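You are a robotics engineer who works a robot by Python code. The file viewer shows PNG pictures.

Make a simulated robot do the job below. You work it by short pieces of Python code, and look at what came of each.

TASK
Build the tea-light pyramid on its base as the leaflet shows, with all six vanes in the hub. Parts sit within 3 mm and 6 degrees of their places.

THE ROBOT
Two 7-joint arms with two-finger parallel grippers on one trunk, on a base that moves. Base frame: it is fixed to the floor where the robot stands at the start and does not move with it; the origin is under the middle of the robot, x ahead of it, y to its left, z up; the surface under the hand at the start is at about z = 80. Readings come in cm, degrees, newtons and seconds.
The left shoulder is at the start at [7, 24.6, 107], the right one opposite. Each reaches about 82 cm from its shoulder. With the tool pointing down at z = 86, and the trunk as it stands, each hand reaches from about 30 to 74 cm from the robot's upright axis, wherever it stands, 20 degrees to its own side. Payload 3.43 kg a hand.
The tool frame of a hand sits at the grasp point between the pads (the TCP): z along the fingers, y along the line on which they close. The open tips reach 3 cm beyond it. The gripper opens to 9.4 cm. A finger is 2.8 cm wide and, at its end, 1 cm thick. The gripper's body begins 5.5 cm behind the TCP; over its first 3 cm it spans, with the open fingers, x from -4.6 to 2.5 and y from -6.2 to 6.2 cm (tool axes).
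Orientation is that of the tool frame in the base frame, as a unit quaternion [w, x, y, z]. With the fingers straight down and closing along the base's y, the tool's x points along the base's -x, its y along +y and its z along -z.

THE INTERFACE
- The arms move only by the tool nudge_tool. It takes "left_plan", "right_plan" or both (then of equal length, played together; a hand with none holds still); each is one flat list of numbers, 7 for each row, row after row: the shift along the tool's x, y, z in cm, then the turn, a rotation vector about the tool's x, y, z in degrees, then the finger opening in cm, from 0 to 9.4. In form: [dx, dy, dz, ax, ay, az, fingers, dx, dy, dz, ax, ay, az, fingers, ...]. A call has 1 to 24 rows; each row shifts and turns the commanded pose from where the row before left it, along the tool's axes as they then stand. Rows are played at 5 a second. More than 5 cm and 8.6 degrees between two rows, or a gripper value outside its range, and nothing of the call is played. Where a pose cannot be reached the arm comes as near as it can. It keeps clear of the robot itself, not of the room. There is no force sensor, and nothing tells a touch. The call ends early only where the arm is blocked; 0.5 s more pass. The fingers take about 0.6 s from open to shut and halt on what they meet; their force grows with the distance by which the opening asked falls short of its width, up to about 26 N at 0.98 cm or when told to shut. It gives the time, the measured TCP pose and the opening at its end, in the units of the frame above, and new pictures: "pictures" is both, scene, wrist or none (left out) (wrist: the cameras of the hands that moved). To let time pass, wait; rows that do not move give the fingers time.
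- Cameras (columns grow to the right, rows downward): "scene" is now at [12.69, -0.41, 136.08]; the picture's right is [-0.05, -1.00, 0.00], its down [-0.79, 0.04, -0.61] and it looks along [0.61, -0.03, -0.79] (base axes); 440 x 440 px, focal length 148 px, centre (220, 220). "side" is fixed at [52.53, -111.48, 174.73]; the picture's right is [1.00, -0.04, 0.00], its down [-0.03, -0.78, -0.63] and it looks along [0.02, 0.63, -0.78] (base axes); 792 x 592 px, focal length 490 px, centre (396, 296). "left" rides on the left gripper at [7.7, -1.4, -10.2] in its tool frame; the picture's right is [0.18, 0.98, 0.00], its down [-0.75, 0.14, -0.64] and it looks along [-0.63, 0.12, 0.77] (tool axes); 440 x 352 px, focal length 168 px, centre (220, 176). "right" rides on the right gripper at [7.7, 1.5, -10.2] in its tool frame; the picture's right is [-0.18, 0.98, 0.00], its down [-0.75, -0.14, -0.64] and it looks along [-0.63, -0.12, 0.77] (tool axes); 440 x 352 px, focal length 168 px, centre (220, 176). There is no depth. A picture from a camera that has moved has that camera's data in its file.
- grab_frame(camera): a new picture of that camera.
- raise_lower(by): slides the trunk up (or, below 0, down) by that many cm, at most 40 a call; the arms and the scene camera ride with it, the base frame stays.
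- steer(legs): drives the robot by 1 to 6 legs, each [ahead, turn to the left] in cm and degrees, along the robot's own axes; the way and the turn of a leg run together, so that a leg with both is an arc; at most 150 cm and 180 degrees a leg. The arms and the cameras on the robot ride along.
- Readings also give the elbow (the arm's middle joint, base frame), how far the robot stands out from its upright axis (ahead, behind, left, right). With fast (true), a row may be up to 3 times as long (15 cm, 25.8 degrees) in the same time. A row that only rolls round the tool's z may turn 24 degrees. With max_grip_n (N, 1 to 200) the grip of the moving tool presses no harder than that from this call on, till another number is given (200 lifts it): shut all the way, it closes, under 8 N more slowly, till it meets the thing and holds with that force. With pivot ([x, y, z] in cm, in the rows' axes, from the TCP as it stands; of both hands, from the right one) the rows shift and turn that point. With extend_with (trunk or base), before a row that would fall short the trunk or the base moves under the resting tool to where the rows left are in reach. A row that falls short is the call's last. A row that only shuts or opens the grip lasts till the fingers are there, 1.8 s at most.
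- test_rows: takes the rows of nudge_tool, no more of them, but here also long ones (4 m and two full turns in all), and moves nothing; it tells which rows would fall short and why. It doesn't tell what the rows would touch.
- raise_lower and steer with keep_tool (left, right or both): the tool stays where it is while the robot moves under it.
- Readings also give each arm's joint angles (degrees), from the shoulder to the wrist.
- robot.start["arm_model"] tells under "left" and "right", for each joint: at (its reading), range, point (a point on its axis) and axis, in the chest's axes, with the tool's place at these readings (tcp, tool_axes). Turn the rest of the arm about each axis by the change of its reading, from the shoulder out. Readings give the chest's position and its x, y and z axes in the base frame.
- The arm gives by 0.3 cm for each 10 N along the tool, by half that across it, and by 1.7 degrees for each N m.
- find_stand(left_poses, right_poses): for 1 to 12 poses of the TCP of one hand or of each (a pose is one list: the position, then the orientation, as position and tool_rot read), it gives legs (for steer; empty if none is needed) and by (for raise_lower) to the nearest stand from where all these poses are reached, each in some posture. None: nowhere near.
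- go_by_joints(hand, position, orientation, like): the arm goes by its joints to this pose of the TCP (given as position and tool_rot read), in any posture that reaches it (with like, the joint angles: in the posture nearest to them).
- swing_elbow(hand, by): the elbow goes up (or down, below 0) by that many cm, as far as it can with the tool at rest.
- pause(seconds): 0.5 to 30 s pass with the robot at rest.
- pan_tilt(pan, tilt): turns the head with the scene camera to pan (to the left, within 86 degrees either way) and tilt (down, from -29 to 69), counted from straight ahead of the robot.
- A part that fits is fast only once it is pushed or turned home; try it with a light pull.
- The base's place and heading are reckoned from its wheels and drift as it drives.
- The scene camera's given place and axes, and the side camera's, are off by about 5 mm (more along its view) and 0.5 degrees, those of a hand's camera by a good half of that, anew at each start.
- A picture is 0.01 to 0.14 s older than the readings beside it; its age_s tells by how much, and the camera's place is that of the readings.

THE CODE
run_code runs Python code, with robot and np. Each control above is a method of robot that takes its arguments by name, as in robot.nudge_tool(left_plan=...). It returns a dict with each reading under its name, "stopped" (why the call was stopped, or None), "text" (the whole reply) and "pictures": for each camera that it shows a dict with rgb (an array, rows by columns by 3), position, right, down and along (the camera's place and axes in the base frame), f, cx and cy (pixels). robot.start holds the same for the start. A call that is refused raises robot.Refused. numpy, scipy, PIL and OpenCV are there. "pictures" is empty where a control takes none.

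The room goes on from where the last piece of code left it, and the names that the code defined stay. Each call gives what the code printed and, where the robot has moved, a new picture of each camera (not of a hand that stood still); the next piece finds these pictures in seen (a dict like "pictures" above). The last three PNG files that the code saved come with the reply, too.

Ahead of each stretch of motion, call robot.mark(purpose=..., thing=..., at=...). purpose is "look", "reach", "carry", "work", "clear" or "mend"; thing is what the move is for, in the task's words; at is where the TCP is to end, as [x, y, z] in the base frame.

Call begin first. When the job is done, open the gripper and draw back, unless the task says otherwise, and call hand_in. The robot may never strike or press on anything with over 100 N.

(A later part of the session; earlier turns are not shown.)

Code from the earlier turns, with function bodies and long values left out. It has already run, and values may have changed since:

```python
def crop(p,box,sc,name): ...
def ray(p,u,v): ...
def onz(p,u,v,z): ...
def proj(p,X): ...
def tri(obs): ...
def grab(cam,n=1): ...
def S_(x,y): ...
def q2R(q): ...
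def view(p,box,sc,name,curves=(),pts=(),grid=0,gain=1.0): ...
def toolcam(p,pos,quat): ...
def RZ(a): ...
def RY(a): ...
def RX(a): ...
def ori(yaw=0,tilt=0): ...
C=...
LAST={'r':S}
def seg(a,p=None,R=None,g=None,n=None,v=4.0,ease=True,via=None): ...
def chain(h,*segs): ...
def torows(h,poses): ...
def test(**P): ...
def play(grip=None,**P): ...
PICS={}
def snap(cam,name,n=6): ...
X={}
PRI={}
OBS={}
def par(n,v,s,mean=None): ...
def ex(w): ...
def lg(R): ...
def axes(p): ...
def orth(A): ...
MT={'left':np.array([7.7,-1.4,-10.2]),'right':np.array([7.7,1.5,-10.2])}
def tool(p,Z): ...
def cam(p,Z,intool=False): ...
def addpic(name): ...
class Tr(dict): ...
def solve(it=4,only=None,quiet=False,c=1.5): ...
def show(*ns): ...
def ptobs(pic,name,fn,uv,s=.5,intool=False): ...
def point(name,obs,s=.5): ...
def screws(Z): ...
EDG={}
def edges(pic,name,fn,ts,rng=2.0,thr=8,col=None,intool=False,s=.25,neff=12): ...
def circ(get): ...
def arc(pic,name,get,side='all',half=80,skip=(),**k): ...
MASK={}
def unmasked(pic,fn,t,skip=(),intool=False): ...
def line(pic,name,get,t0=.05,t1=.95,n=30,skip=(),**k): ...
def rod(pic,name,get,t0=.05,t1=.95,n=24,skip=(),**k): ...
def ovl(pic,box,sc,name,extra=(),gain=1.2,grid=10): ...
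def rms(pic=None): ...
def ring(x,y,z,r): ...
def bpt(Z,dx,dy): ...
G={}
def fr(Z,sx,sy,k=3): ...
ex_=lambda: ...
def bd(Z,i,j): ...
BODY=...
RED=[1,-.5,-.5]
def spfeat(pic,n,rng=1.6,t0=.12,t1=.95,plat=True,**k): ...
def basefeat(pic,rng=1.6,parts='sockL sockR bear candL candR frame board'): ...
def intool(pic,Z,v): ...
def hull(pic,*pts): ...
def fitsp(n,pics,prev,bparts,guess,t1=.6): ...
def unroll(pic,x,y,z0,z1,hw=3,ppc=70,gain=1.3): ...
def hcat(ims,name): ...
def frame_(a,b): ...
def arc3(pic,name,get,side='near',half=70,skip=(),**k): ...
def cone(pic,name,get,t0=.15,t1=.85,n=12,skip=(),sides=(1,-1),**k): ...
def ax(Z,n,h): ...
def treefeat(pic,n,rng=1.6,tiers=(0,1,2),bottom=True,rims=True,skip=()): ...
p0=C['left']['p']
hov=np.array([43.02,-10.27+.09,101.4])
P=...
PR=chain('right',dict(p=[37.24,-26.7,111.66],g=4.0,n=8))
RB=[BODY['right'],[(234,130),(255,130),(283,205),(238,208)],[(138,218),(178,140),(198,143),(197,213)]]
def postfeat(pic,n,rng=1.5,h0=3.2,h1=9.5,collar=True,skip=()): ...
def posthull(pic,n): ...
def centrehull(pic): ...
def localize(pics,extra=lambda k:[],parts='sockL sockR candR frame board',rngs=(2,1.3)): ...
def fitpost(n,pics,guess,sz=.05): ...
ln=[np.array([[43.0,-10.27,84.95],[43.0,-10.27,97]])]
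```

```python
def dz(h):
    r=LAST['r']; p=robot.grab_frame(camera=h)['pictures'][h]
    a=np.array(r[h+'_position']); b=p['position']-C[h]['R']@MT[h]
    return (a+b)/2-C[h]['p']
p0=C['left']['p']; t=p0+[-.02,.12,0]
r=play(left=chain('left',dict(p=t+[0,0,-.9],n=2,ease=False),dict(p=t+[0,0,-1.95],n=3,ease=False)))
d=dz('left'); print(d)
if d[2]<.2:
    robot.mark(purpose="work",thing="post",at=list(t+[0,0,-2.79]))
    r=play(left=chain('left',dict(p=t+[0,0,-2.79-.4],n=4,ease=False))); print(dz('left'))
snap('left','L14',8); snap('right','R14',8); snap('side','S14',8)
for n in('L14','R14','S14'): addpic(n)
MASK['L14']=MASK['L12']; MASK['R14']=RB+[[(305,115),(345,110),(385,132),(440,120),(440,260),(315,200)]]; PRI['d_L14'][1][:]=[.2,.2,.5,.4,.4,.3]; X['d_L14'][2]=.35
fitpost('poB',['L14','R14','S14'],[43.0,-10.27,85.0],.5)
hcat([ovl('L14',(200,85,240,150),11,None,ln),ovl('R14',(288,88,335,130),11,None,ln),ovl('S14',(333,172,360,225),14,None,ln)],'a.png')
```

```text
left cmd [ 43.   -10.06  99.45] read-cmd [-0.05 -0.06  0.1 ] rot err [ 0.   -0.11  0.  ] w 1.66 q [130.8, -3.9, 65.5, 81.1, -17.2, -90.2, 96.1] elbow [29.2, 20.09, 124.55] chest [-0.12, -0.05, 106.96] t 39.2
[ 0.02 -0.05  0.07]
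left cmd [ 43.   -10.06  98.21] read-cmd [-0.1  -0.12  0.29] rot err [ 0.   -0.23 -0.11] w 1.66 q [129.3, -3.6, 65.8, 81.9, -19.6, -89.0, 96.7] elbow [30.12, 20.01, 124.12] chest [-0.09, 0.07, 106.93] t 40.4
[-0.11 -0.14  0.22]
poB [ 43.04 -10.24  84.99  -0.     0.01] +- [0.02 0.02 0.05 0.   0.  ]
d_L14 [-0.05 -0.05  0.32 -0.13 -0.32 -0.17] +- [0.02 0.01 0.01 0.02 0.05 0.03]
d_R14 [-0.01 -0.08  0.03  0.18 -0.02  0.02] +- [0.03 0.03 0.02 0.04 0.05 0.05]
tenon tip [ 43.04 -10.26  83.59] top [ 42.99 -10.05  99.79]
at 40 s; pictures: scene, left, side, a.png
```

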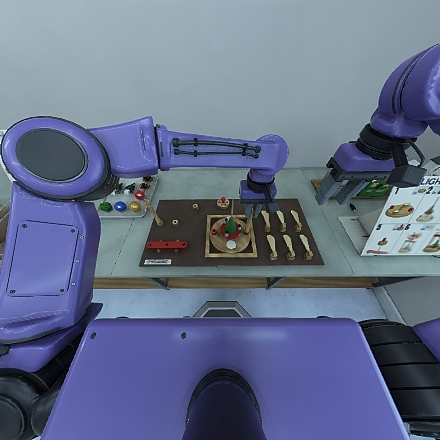

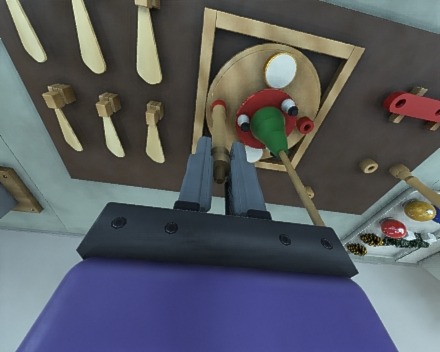

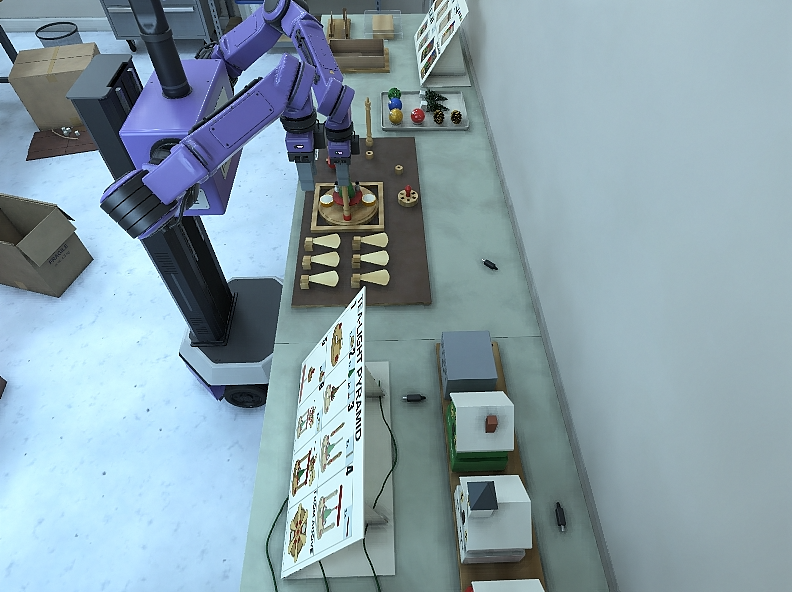

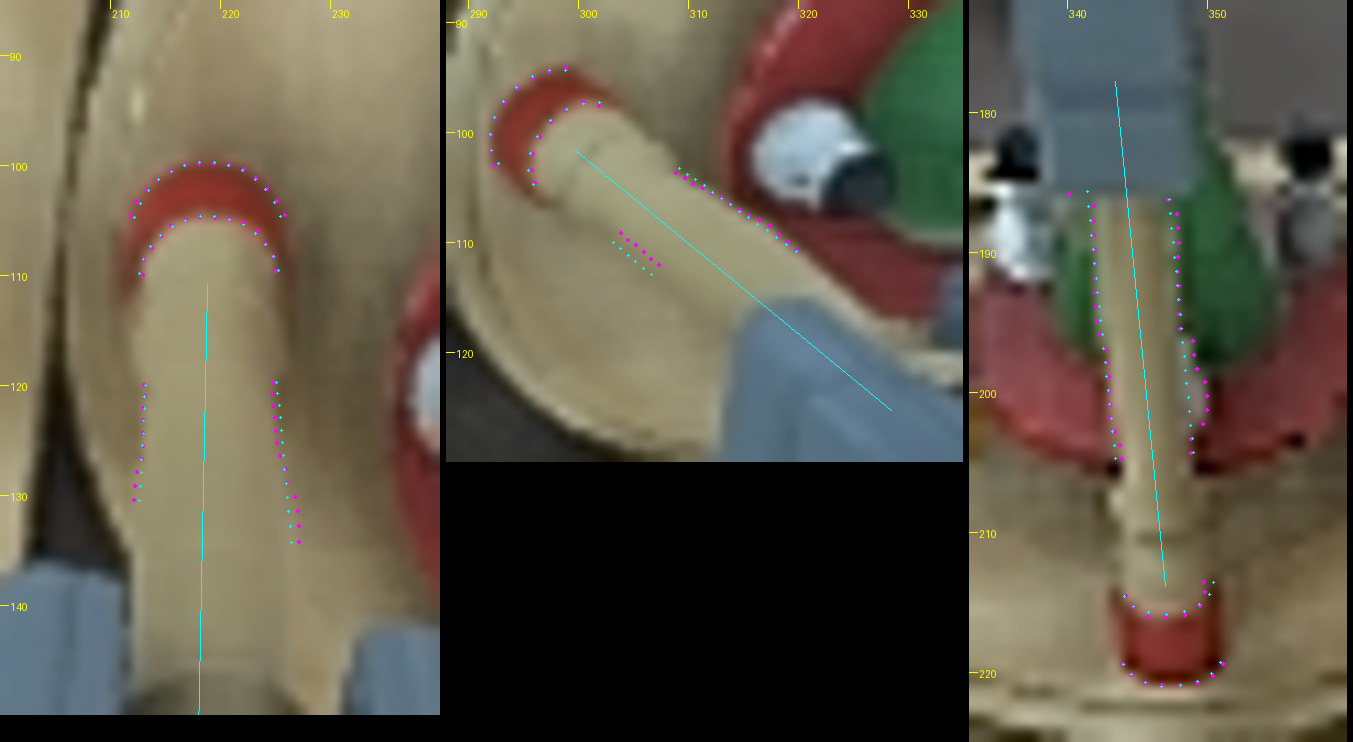

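```python
seat=C['left']['p']+[0,0,.33]
r=play(left=chain('left',dict(p=seat+[0,0,.17],n=2,ease=False)))
snap('left','L15',8); addpic('L15'); MASK['L15']=MASK['L12']; PRI['d_L15'][1][:]=[.2,.2,.5,.4,.4,.3]
par('poC',X['poB'],[.1,.1,.5,.02,.02])
localize(['L15'],lambda k:[posthull(k,'poC')]); show('d_L15'); rms('L15')
hcat([ovl('L14',(195,30,330,170),5,None),ovl('L15',(195,30,330,170),5,None)],'a.png')
```

```text
left cmd [ 43.   -10.06  98.71] read-cmd [-0.01 -0.08 -0.  ] rot err [ 0.   -0.23  0.  ] w 1.66 q [129.7, -3.7, 65.8, 81.7, -19.0, -89.4, 96.7] elbow [29.88, 20.25, 124.27] chest [0.02, -0.02, 106.95] t 41.3
d_L15 [-0.05 -0.1   0.05 -0.04 -0.2  -0.13] +- [0.02 0.01 0.01 0.02 0.05 0.03]
{'sockL': 0.21, 'sockbL': 0.08, 'holeL': 0.15, 'sockbR': 0.17, 'candR': 0.5, 'fr0': 0.11, 'fr1': 0.13, 'fr2': 0.08, 'fr3': 0.07, 'bd0': 0.12, 'bd1': 0.04, 'bd2': 0.1, 'bd3': 0.04}
at 41 s; pictures: scene, side, a.png
```

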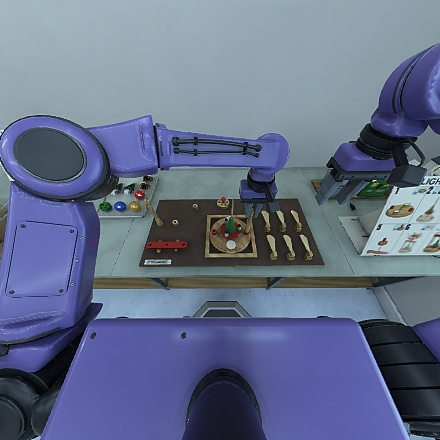

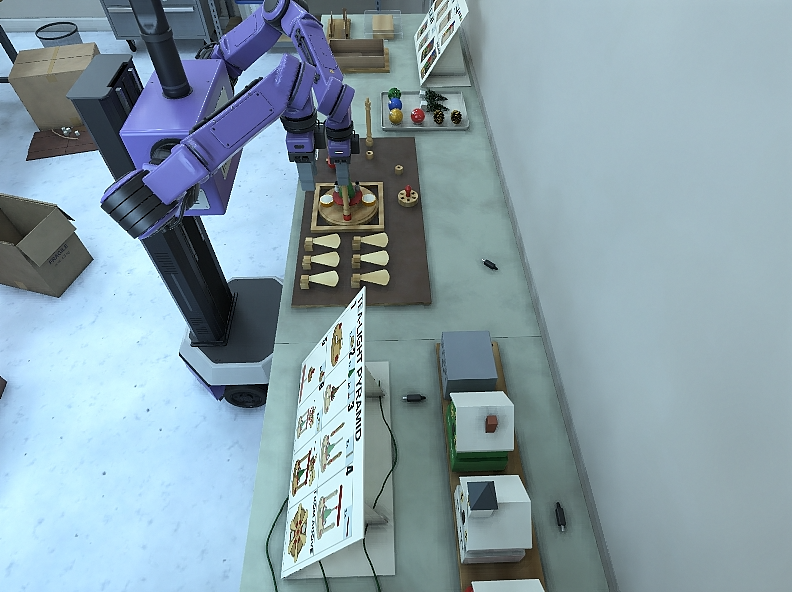

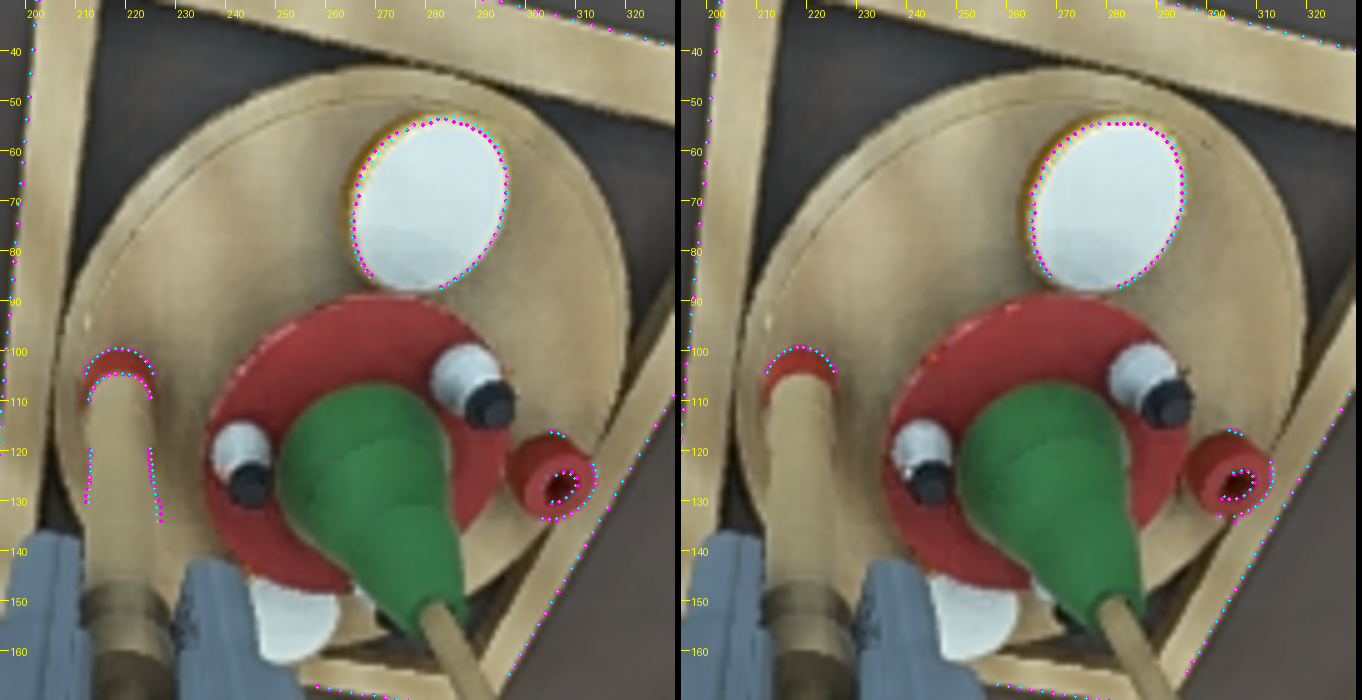

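```python
r=play(left=chain('left',dict(p=seat+[0.03,-.03,-.65],n=3,ease=False)))
snap('left','L16',8); addpic('L16'); MASK['L16']=MASK['L12']; PRI['d_L16'][1][:]=[.2,.2,.8,.4,.6,.3]; X['d_L16'][2]=.6
localize(['L16'],lambda k:[posthull(k,'poC')]); show('d_L16')
for k in('L14','L15','L16'): print(k,tool(PICS[k],X)[0])
hcat([ovl('L14',(195,80,260,190),8,None),ovl('L16',(195,80,260,190),8,None)],'a.png')
```

```text
left cmd [ 43.03 -10.09  97.89] read-cmd [-0.12 -0.08  0.71] rot err [-0.23 -0.23  0.  ] w 1.66 q [129.4, -3.9, 65.5, 81.6, -19.4, -88.7, 96.4] elbow [30.4, 19.83, 124.19] chest [-0.14, 0.05, 106.97] t 42.3
d_L16 [-0.04 -0.11  0.61 -0.24 -0.33 -0.12] +- [0.02 0.01 0.01 0.02 0.05 0.03]
L14 [ 42.93 -10.18  98.51]
L15 [ 42.93 -10.22  98.74]
L16 [ 42.96 -10.26  98.49]
at 42 s; pictures: scene, side, a.png
```

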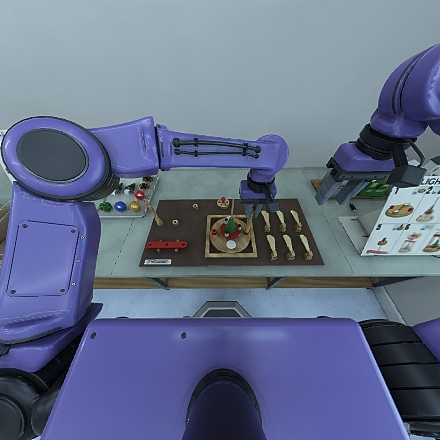

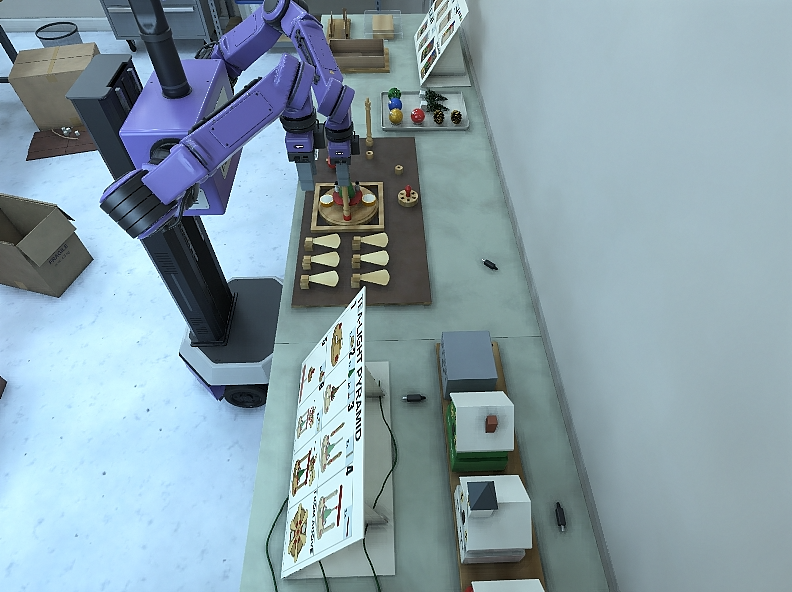

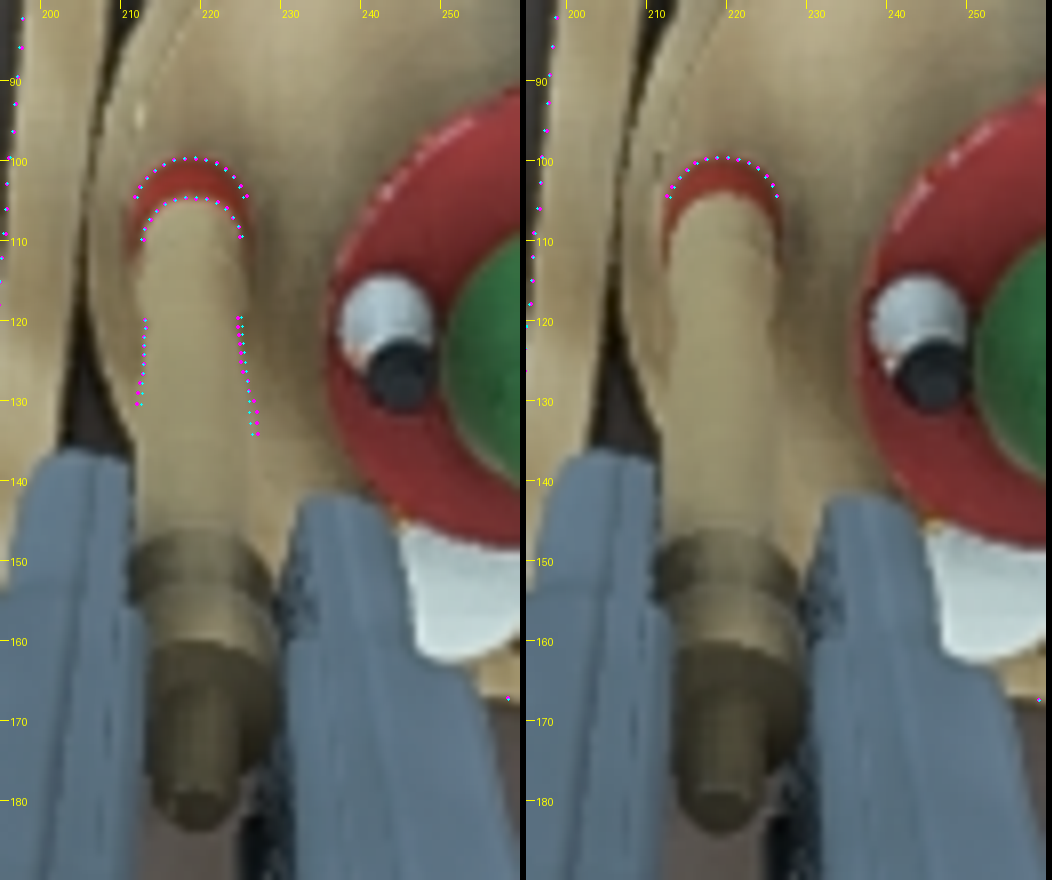

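```python
par('poD',[48.95,27.35,82.8,0,0],[1,1,.01,.02,.02])
for k in [k for k in OBS if k[1].startswith('post2') or k[1]=='pp2' or k[1]=='pp1']: OBS.pop(k); EDG.pop(k,None)
for rng in(2.5,1.5,1.3):
    for k in('L0','L6','L7','L12','L11','L13'):
        rod(k,'poDr',lambda Z:(ax(Z,'poD',4),ax(Z,'poD',9),Z['por'][0]),0,1,n=20,rng=rng,thr=5,s=.35,col=[1,0,-.6] if k in('L6','L7','L11') else None)
    solve(2,only=['poD'])
show('poD'); print(ax(X,'poD',13))
# crossbar: centre xyz (top face), yaw, pitch, roll
par('barA',[37.7,21.45,83.8,0,0,0],[1,1,1,3,.01,.01]); par('bard',[6.6,.47,.38,1.55,8.1,1.0],.3)
def bp(Z,n,v):
    b=Z[n]; return b[:3]+np.asarray(v,float)@(RZ(b[3])@RX(b[4])@RY(b[5])).T
def barfeat(pic,n,rng=1.5,holes=(-1,0,1),sides=True,skip=()):
    c=cam(PICS[pic],X)
    for s in holes:
        def fn(Z,t,cp,s=s):
            d=Z['bard']; r=d[1] if s else d[2]; return bp(Z,n,np.stack([r*np.cos(t),s*d[0]+r*np.sin(t),0*t],1))
        edges(pic,n+'h%d'%s,fn,unmasked(pic,fn,np.linspace(0,2*np.pi,20,endpoint=False),skip),rng=rng,col=[1,0,0],thr=10,s=.3)
    if sides:
        for s in(1,-1):
            if (c['position']-bp(X,n,[s*1.5,0,0]))@(RZ(X[n][3])@[s,0,0])<0.3:
                line(pic,n+'s%d'%s,lambda Z,s=s:(bp(Z,n,[s*Z['bard'][3],-6.3,0]),bp(Z,n,[s*Z['bard'][3],6.3,0])),0,1,n=30,rng=rng,col=RED,thr=12,s=.3,skip=skip)
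for rng in(3,1.5,1.3):
    for k in('L0','L3','L4','R0','L12','S0'): barfeat(k,'barA',rng,holes=(-1,0,1) if k!='S0' else ())
    solve(2,only=['barA','bard'])
show('barA','bard')
ovl('L0',(185,0,300,62),12,'a.png'); ovl('L4',(325,65,440,125),12,'b.png',[ring(*bp(X,'barA',[0,-6.6,-d]),1.55) for d in(0,1,2.45)])
```

```text
poD [48.97 27.38 82.8   0.01  0.01] +- [0.06 0.07 0.01 0.01 0.01]
[49.07 27.5  95.8 ]
barA [37.7  21.46 83.76  0.04  0.    0.  ] +- [0.   0.01 0.02 0.05 0.01 0.01]
bard [6.61 0.59 0.48 1.33 8.1  1.  ] +- [0.01 0.   0.01 0.01 0.3  0.3 ]
at 42 s; pictures: a.png, b.png
```

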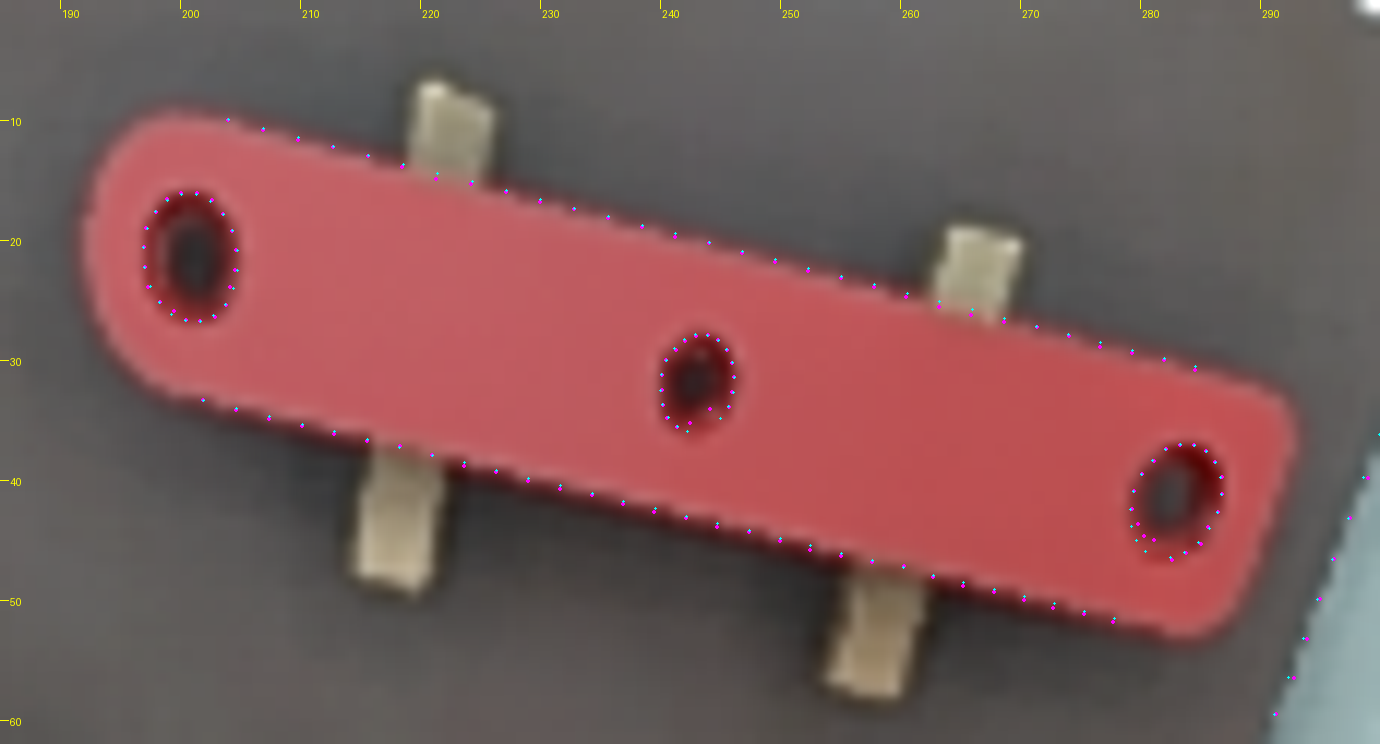

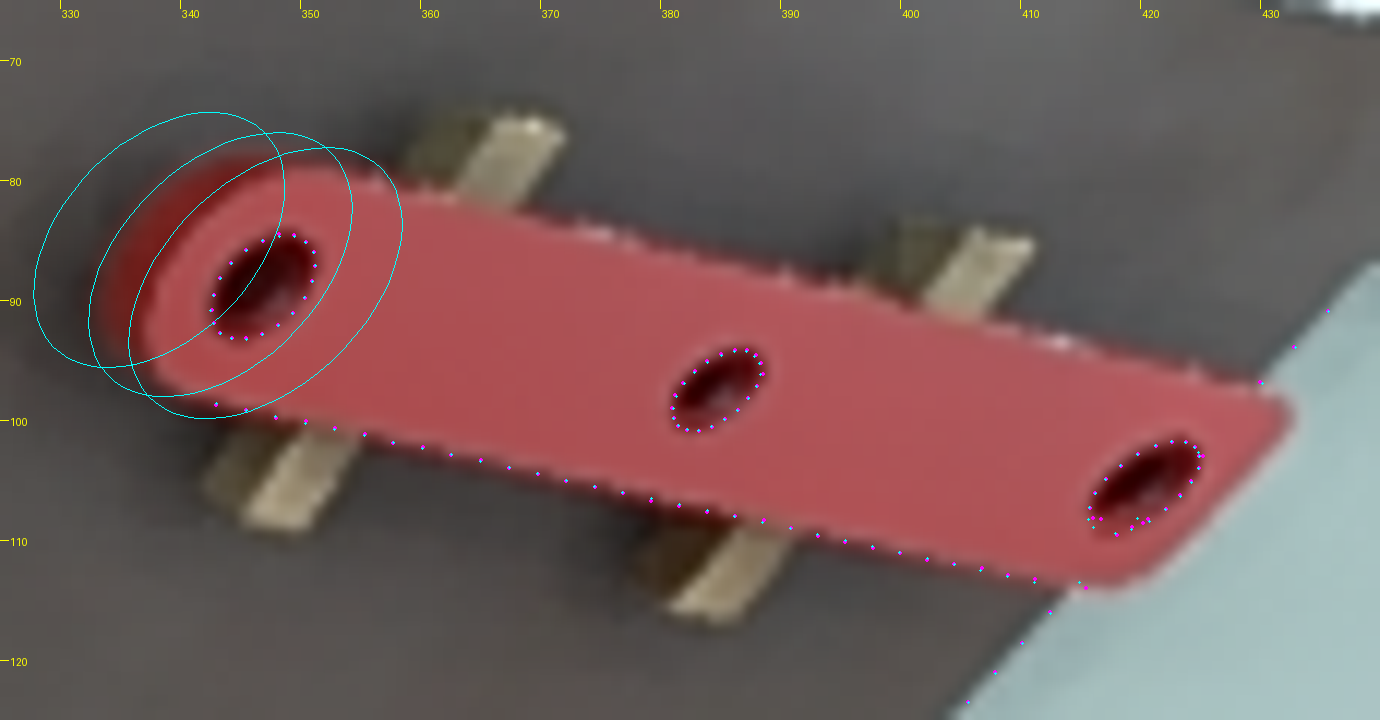

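```python
robot.mark(purpose="clear",thing="post",at=list(seat+[0,0,5]))
r=play(left=chain('left',dict(p=seat+[0.04,-.04,-.03],n=1,ease=False),dict(g=3.6,n=1,ease=False)))
p0=C['left']['p']; tg=np.array([49.04,27.45+.07,96.5]); pre=tg+[0,0,5.3]
robot.mark(purpose="reach",thing="post",at=list(tg))
P=chain('left',dict(p=p0+[0,0,4.5],n=2,ease=False),dict(p=pre,via=[p0+[0,0,12],[50,4,110],pre+[0,-1,7]],g=4,v=4.3),dict(p=tg,n=4),dict(g=0,n=1,ease=False))
print(np.array([[*q['p'],np.linalg.norm(q['p'][:2]-[43,-3.67])] for q in P]))
r=play(left=P,grip=20)
snap('left','L17',8); snap('right','R17',8); snap('side','S17',8)
for n in('L17','R17','S17'): addpic(n)
view(PICS['L17'],(170,80,270,200),7,'a.png',grid=10,gain=1.3); view(PICS['R17'],(270,40,440,200),7,'b.png',grid=10,gain=1.3)
```

```text
left cmd [ 43.04 -10.1   98.51] read-cmd [-0.1   0.02  0.03] rot err [-0.23  0.23  0.  ] w 3.58 q [129.5, -3.6, 65.5, 81.7, -18.7, -89.1, 96.2] elbow [29.88, 19.99, 124.35] chest [-0.06, -0.07, 106.95] t 43.0
[[ 43.04 -10.1  100.76   6.43]
 [ 43.04 -10.1  103.01   6.43]
 [ 43.07 -10.04 103.8    6.37]
 [ 43.51  -9.01 105.88   5.36]
 [ 44.63  -5.85 107.73   2.72]
 [ 45.74  -1.95 108.59   3.24]
 [ 46.67   2.08 108.91   6.82]
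 [ 47.44   6.16 108.9   10.79]
 [ 48.05  10.26 108.64  14.81]
 [ 48.51  14.35 108.14  18.85]
 [ 48.84  18.42 107.37  22.84]
 [ 49.02  22.39 106.18  26.75]
 [ 49.07  25.8  104.39  30.08]
 [ 49.04  27.31 102.57  31.56]
 [ 49.04  27.52 101.8   31.77]
 [ 49.04  27.52 100.81  31.77]
 [ 49.04  27.52  99.15  31.77]
 [ 49.04  27.52  97.49  31.77]
 [ 49.04  27.52  96.5   31.77]
 [ 49.04  27.52  96.5   31.77]]
left cmd [49.04 27.52 96.5 ] read-cmd [-0.14 -0.12  0.04] rot err [ 0.11 -0.11 -0.  ] w 1.7 q [131.7, 55.5, 53.5, 104.9, -37.2, -101.6, 72.4] elbow [21.74, 47.15, 117.62] chest [0.05, 0.15, 106.93] t 48.1
at 48 s; pictures: scene, left, side, a.png, b.png
```

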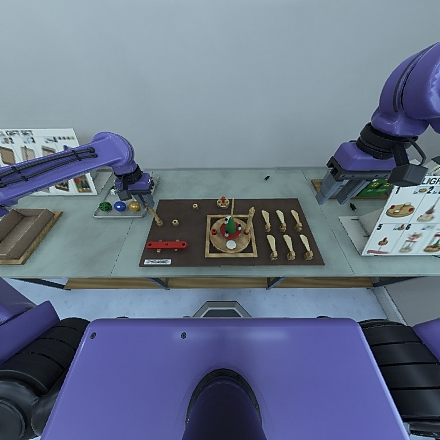

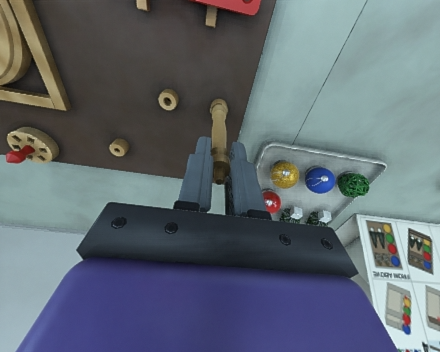

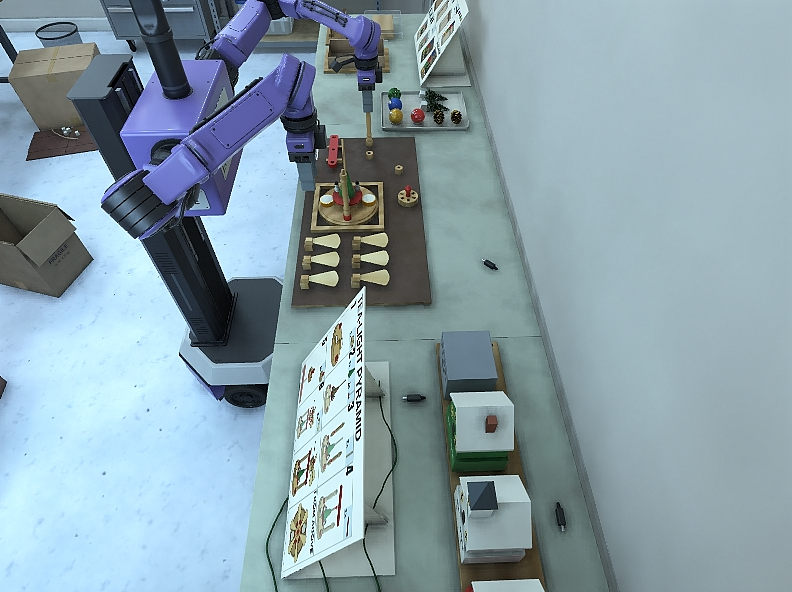

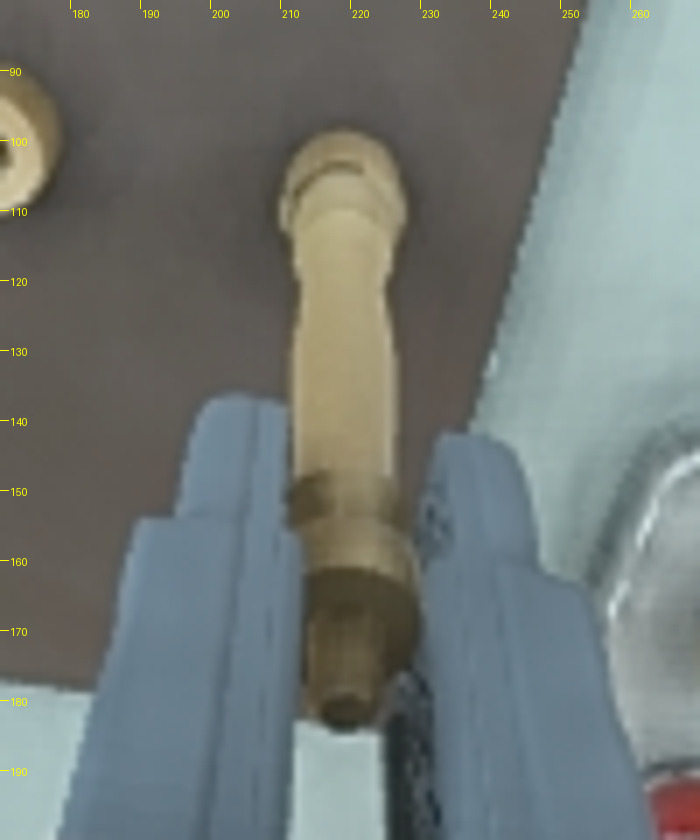

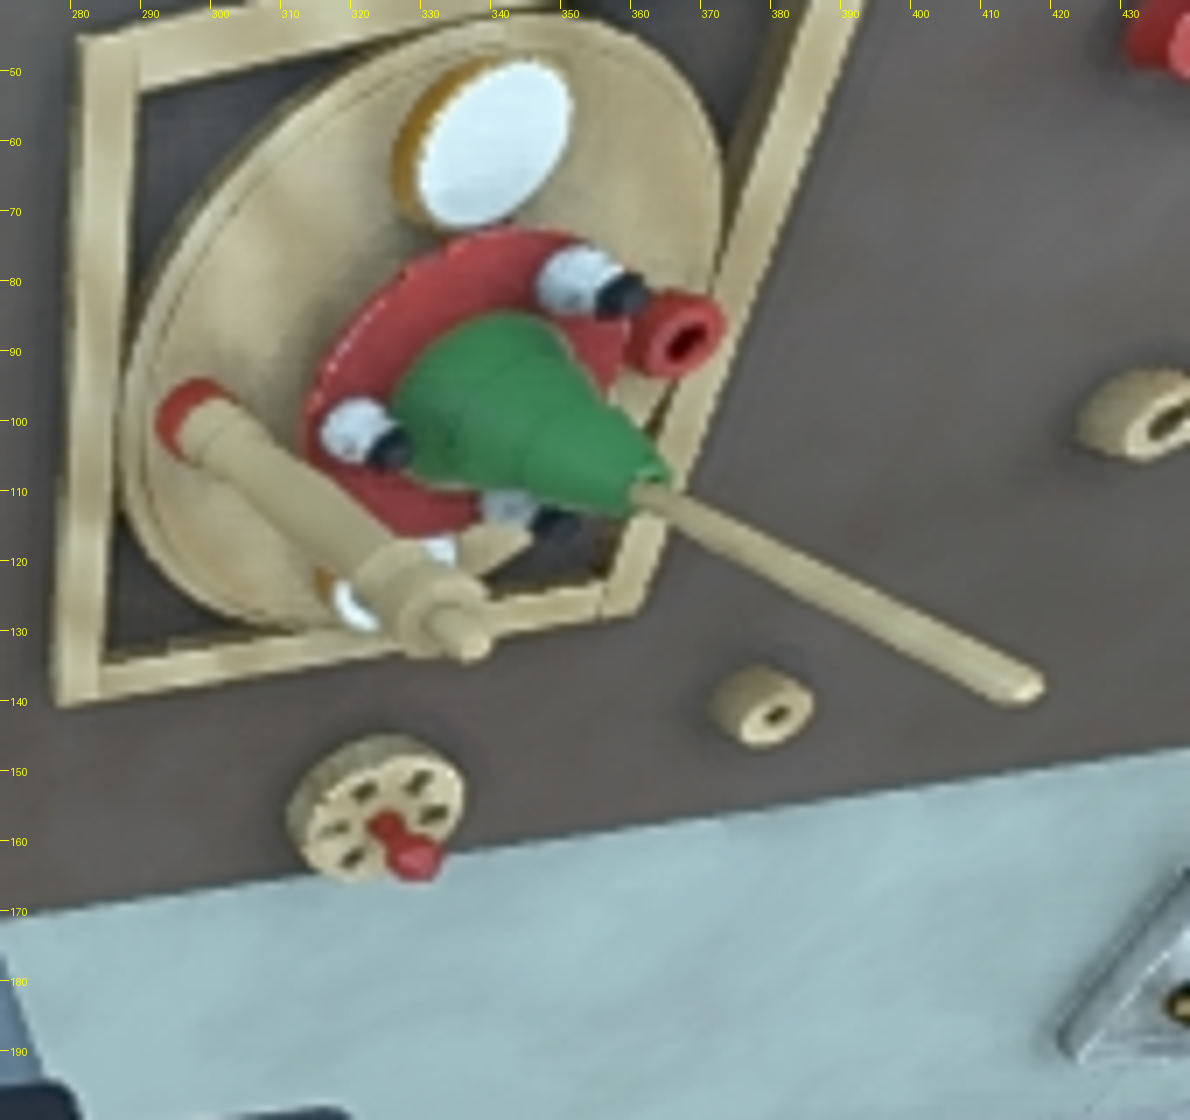

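```python
p0=C['left']['p']; hov=np.array([43.02,2.93+.11,101.2])
robot.mark(purpose="carry",thing="post",at=[hov[0],hov[1],98.55])
P=chain('left',dict(p=p0+[0,0,2.4],n=2,ease=False),dict(p=hov,via=[p0+[0,0,7],hov+[1,4,3]],v=3.6))
r=play(left=P)
snap('left','L18',8); snap('right','R18',8); snap('side','S18',8)
for n in('L18','R18','S18'): addpic(n)
par('P1',[43.0,-10.27,84.95,0,0],[.03,.03,.02,.02,.02])
MASK['L18']=MASK['L12']+[posthull('L18','P1')]; MASK['R18']=RB+[posthull('R18','P1')]; MASK['S18']=[posthull('S18','P1')]
view(PICS['L18'],(110,20,290,200),7,'a.png',grid=10,gain=1.3); view(PICS['R18'],(330,60,440,160),9,'b.png',grid=10,gain=1.3); view(PICS['S18'],(320,120,375,210),12,'c.png',grid=10,gain=1.3)
```

```text
left cmd [ 43.02   3.04 101.2 ] read-cmd [-0.11 -0.06  0.07] rot err [ 0.11 -0.23 -0.  ] w 1.69 q [133.9, 21.1, 65.0, 102.0, -23.3, -93.0, 95.2] elbow [27.93, 32.35, 125.61] chest [-0.02, -0.09, 106.96] t 51.0
at 51 s; pictures: scene, left, side, a.png, b.png, c.png
```

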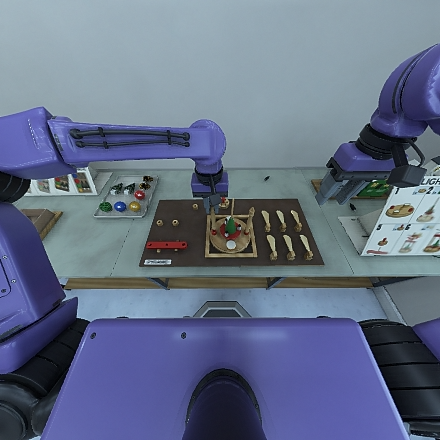

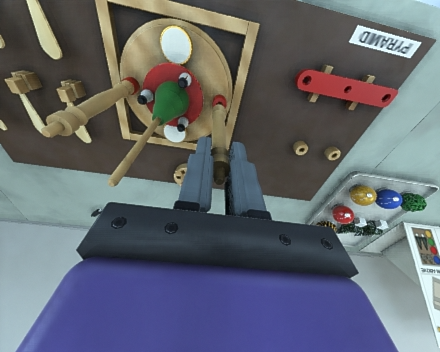

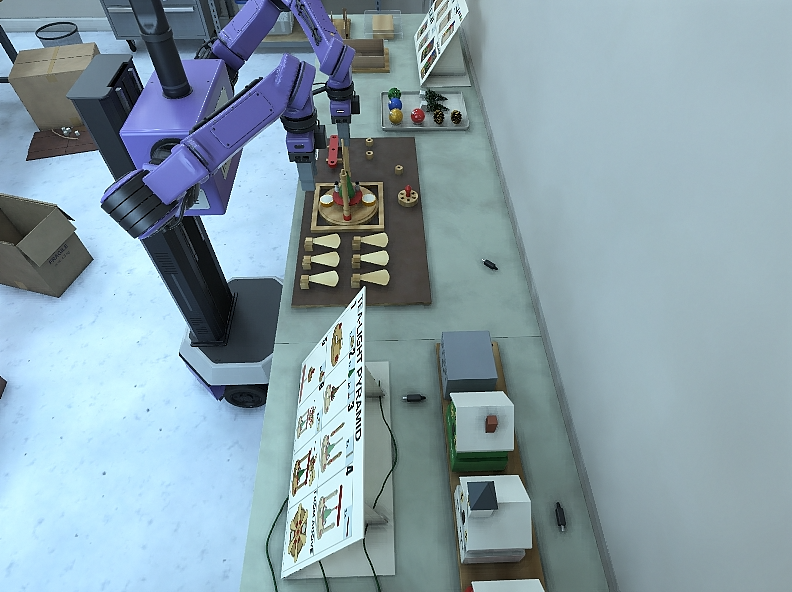

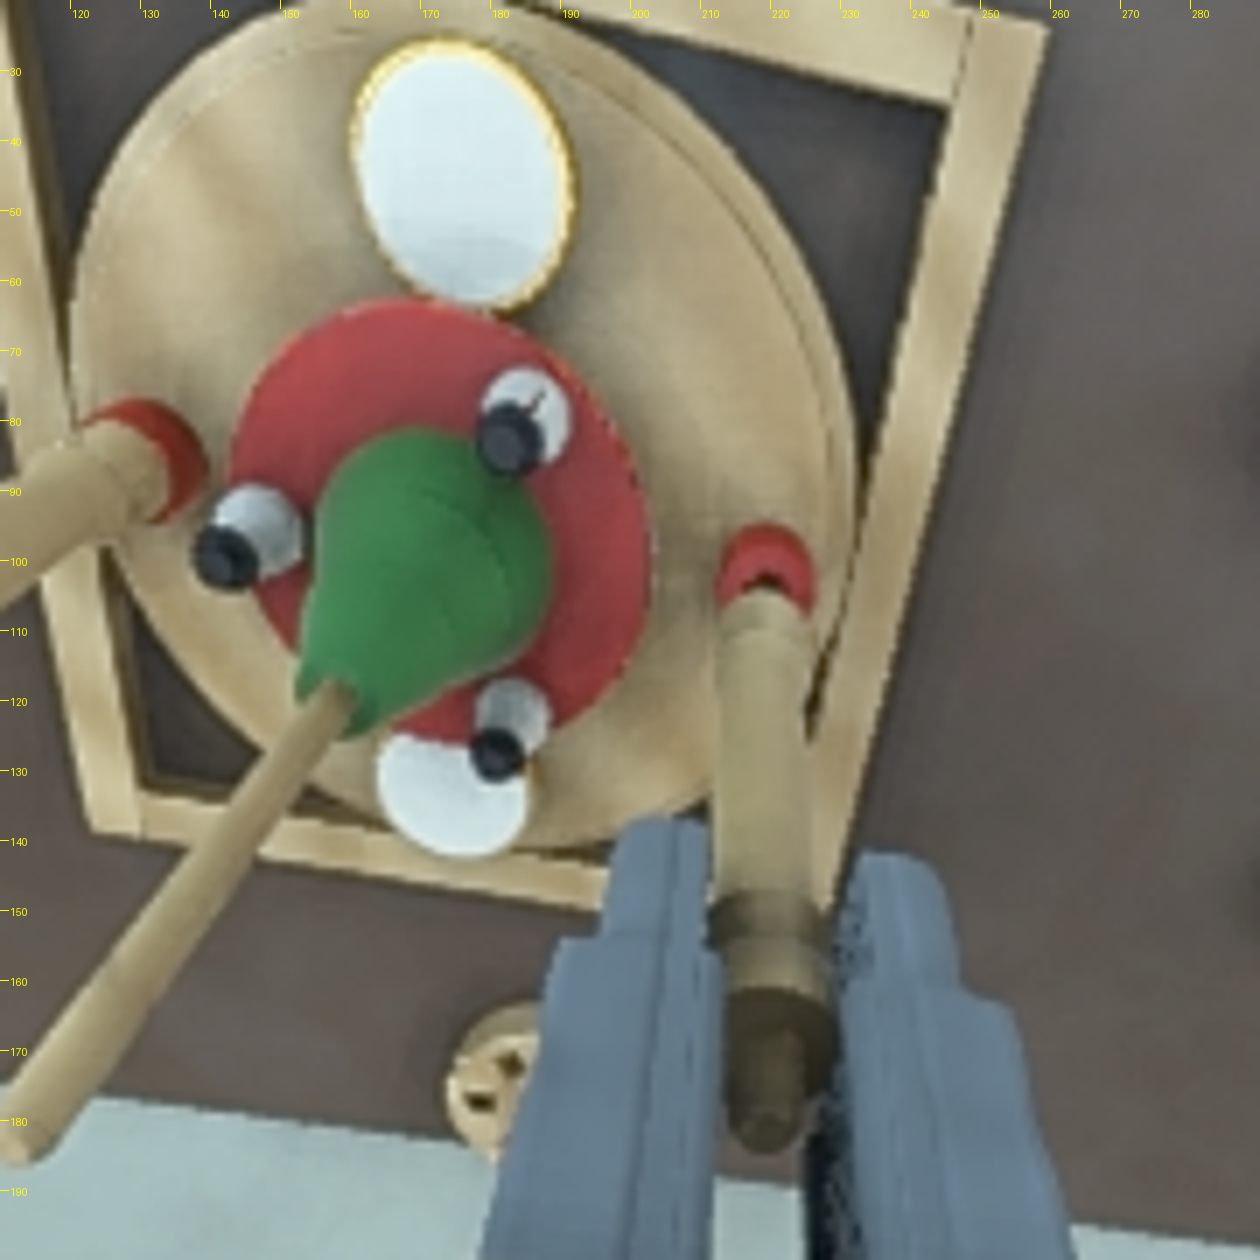

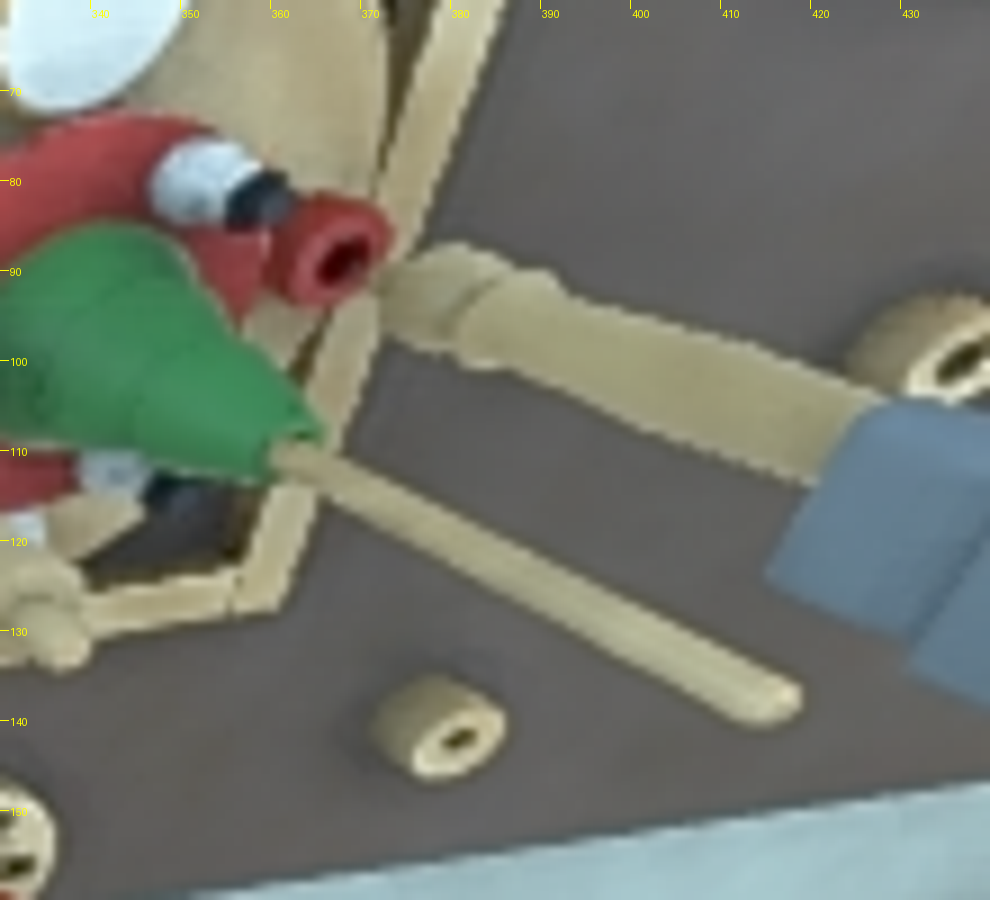

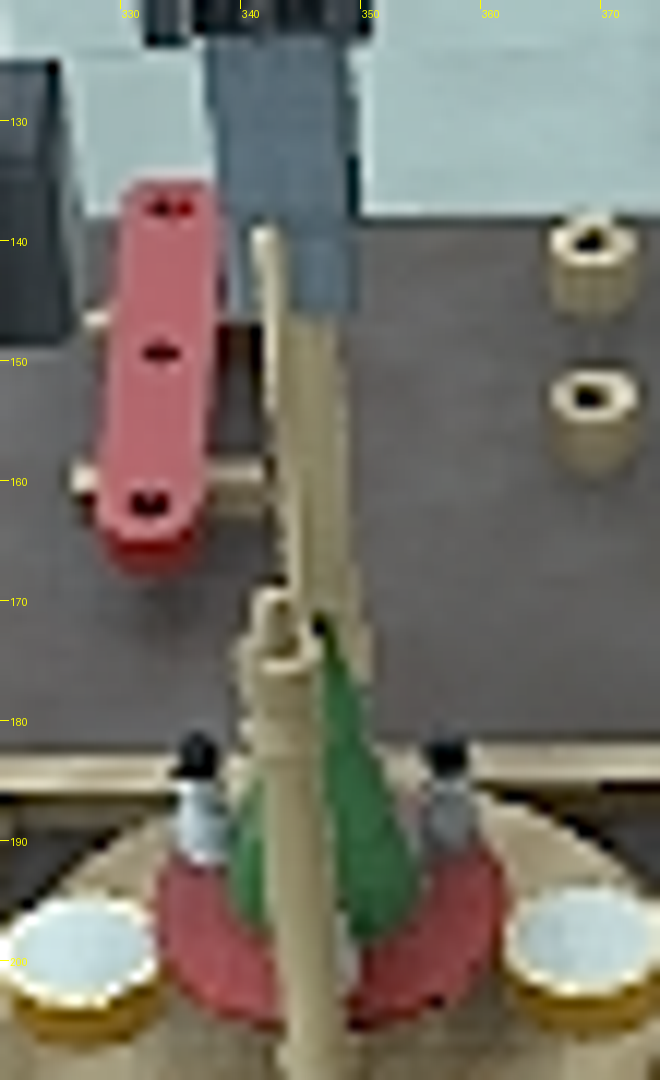

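```python
MASK['R18']+=[[(414,124),(428,102),(440,102),(440,140)]]
fitpost('poE',['L18','R18'],[43.0,2.93,87.55]); print('socket',G['holeL'](X)); rms('L18')
ln=[np.array([[43.0,2.93,84.95],[43.0,2.93,97]])]
hcat([ovl('L18',(200,85,240,150),11,None,ln),ovl('R18',(355,75,430,120),11,None,ln)],'a.png')
```

```text
poE [43.06  2.87 87.55 -0.01  0.  ] +- [0.02 0.02 0.04 0.   0.  ]
d_L18 [-0.03 -0.06  0.06 -0.01 -0.17 -0.11] +- [0.02 0.02 0.01 0.03 0.05 0.03]
d_R18 [ 0.02 -0.06  0.01  0.18 -0.06 -0.04] +- [0.03 0.03 0.02 0.04 0.05 0.05]
tenon tip [43.07  2.86 86.15] top [ 42.95   2.92 102.35]
socket (np.float64(43.00087796175582), np.float64(2.9399297123051085), np.float64(84.95146913144431), np.float64(0.4479247594609222))
{'sockbL': 0.13, 'sockbR': 0.15, 'candR': 0.32, 'fr0': 0.11, 'fr1': 0.12, 'fr2': 0.15, 'fr3': 0.06, 'bd0': 0.18, 'bd1': 0.09, 'bd2': 0.11, 'bd3': 0.04, 'poEr1': 0.32, 'poEr-1': 0.19, 'poEcol': 0.09}
at 51 s; pictures: a.png
```

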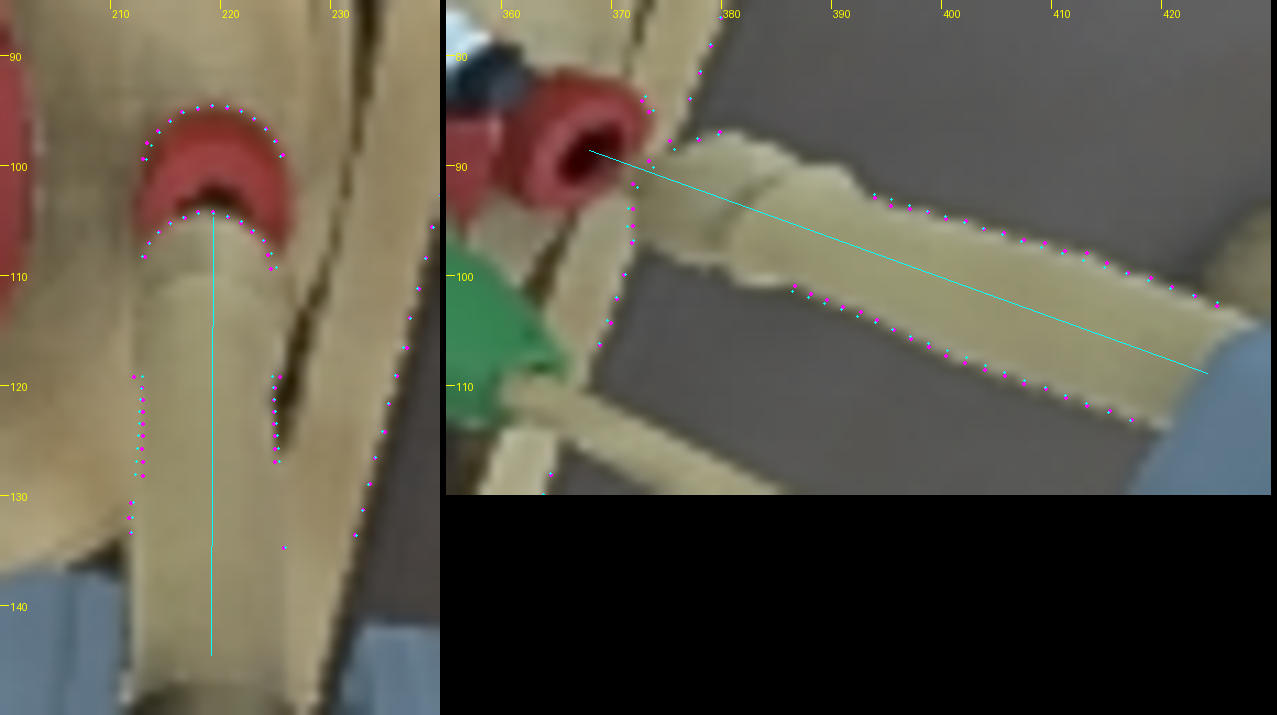

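```python
p0=C['left']['p']; t=p0+[-.04,.06,0]
r=play(left=chain('left',dict(p=t+[0,0,-.8],n=2,ease=False),dict(p=t+[0,0,-1.8],n=3,ease=False)))
d=dz('left'); print(d)
if d[2]<.22:
    robot.mark(purpose="work",thing="post",at=[t[0],t[1],98.55])
    r=play(left=chain('left',dict(p=[t[0],t[1],98.1],n=4,ease=False))); print(dz('left'))
snap('left','L19',8); snap('right','R19',8)
for n in('L19','R19'): addpic(n)
MASK['L19']=MASK['L12']+[posthull('L19','P1')]; MASK['R19']=RB+[posthull('R19','P1'),[(396,115),(410,95),(440,95),(440,140)]]; PRI['d_L19'][1][:]=[.2,.2,.5,.4,.4,.3]; X['d_L19'][2]=.4
fitpost('poF',['L19','R19'],[43.0,2.93,85.0],.5)
hcat([ovl('L19',(200,85,240,150),11,None,ln),ovl('R19',(355,75,430,120),11,None,ln)],'a.png')
```

```text
left cmd [42.98  3.1  99.4 ] read-cmd [ 0.04 -0.06  0.1 ] rot err [ 0.11 -0.11 -0.  ] w 1.69 q [132.8, 21.1, 63.9, 103.4, -25.8, -90.2, 94.7] elbow [28.22, 32.6, 125.05] chest [-0.01, -0.1, 106.96] t 52.4
[-0.01 -0.08  0.01]
left cmd [42.98  3.1  98.1 ] read-cmd [-0.07 -0.14  0.49] rot err [ 0.   -0.34 -0.11] w 1.69 q [131.3, 21.5, 64.1, 104.2, -28.0, -89.2, 95.2] elbow [29.05, 32.71, 124.43] chest [-0.15, -0.08, 106.95] t 53.6
[-0.1  -0.16  0.39]
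poF [43.01  2.94 84.97 -0.01  0.  ] +- [0.02 0.02 0.06 0.   0.  ]
d_L19 [-0.09 -0.08  0.44 -0.13 -0.41 -0.13] +- [0.02 0.02 0.01 0.04 0.06 0.03]
d_R19 [-0.05 -0.07  0.03  0.17 -0.07 -0.03] +- [0.03 0.03 0.02 0.04 0.05 0.05]
tenon tip [43.02  2.93 83.57] top [42.91  2.96 99.77]
at 54 s; pictures: scene, left, side, a.png
```

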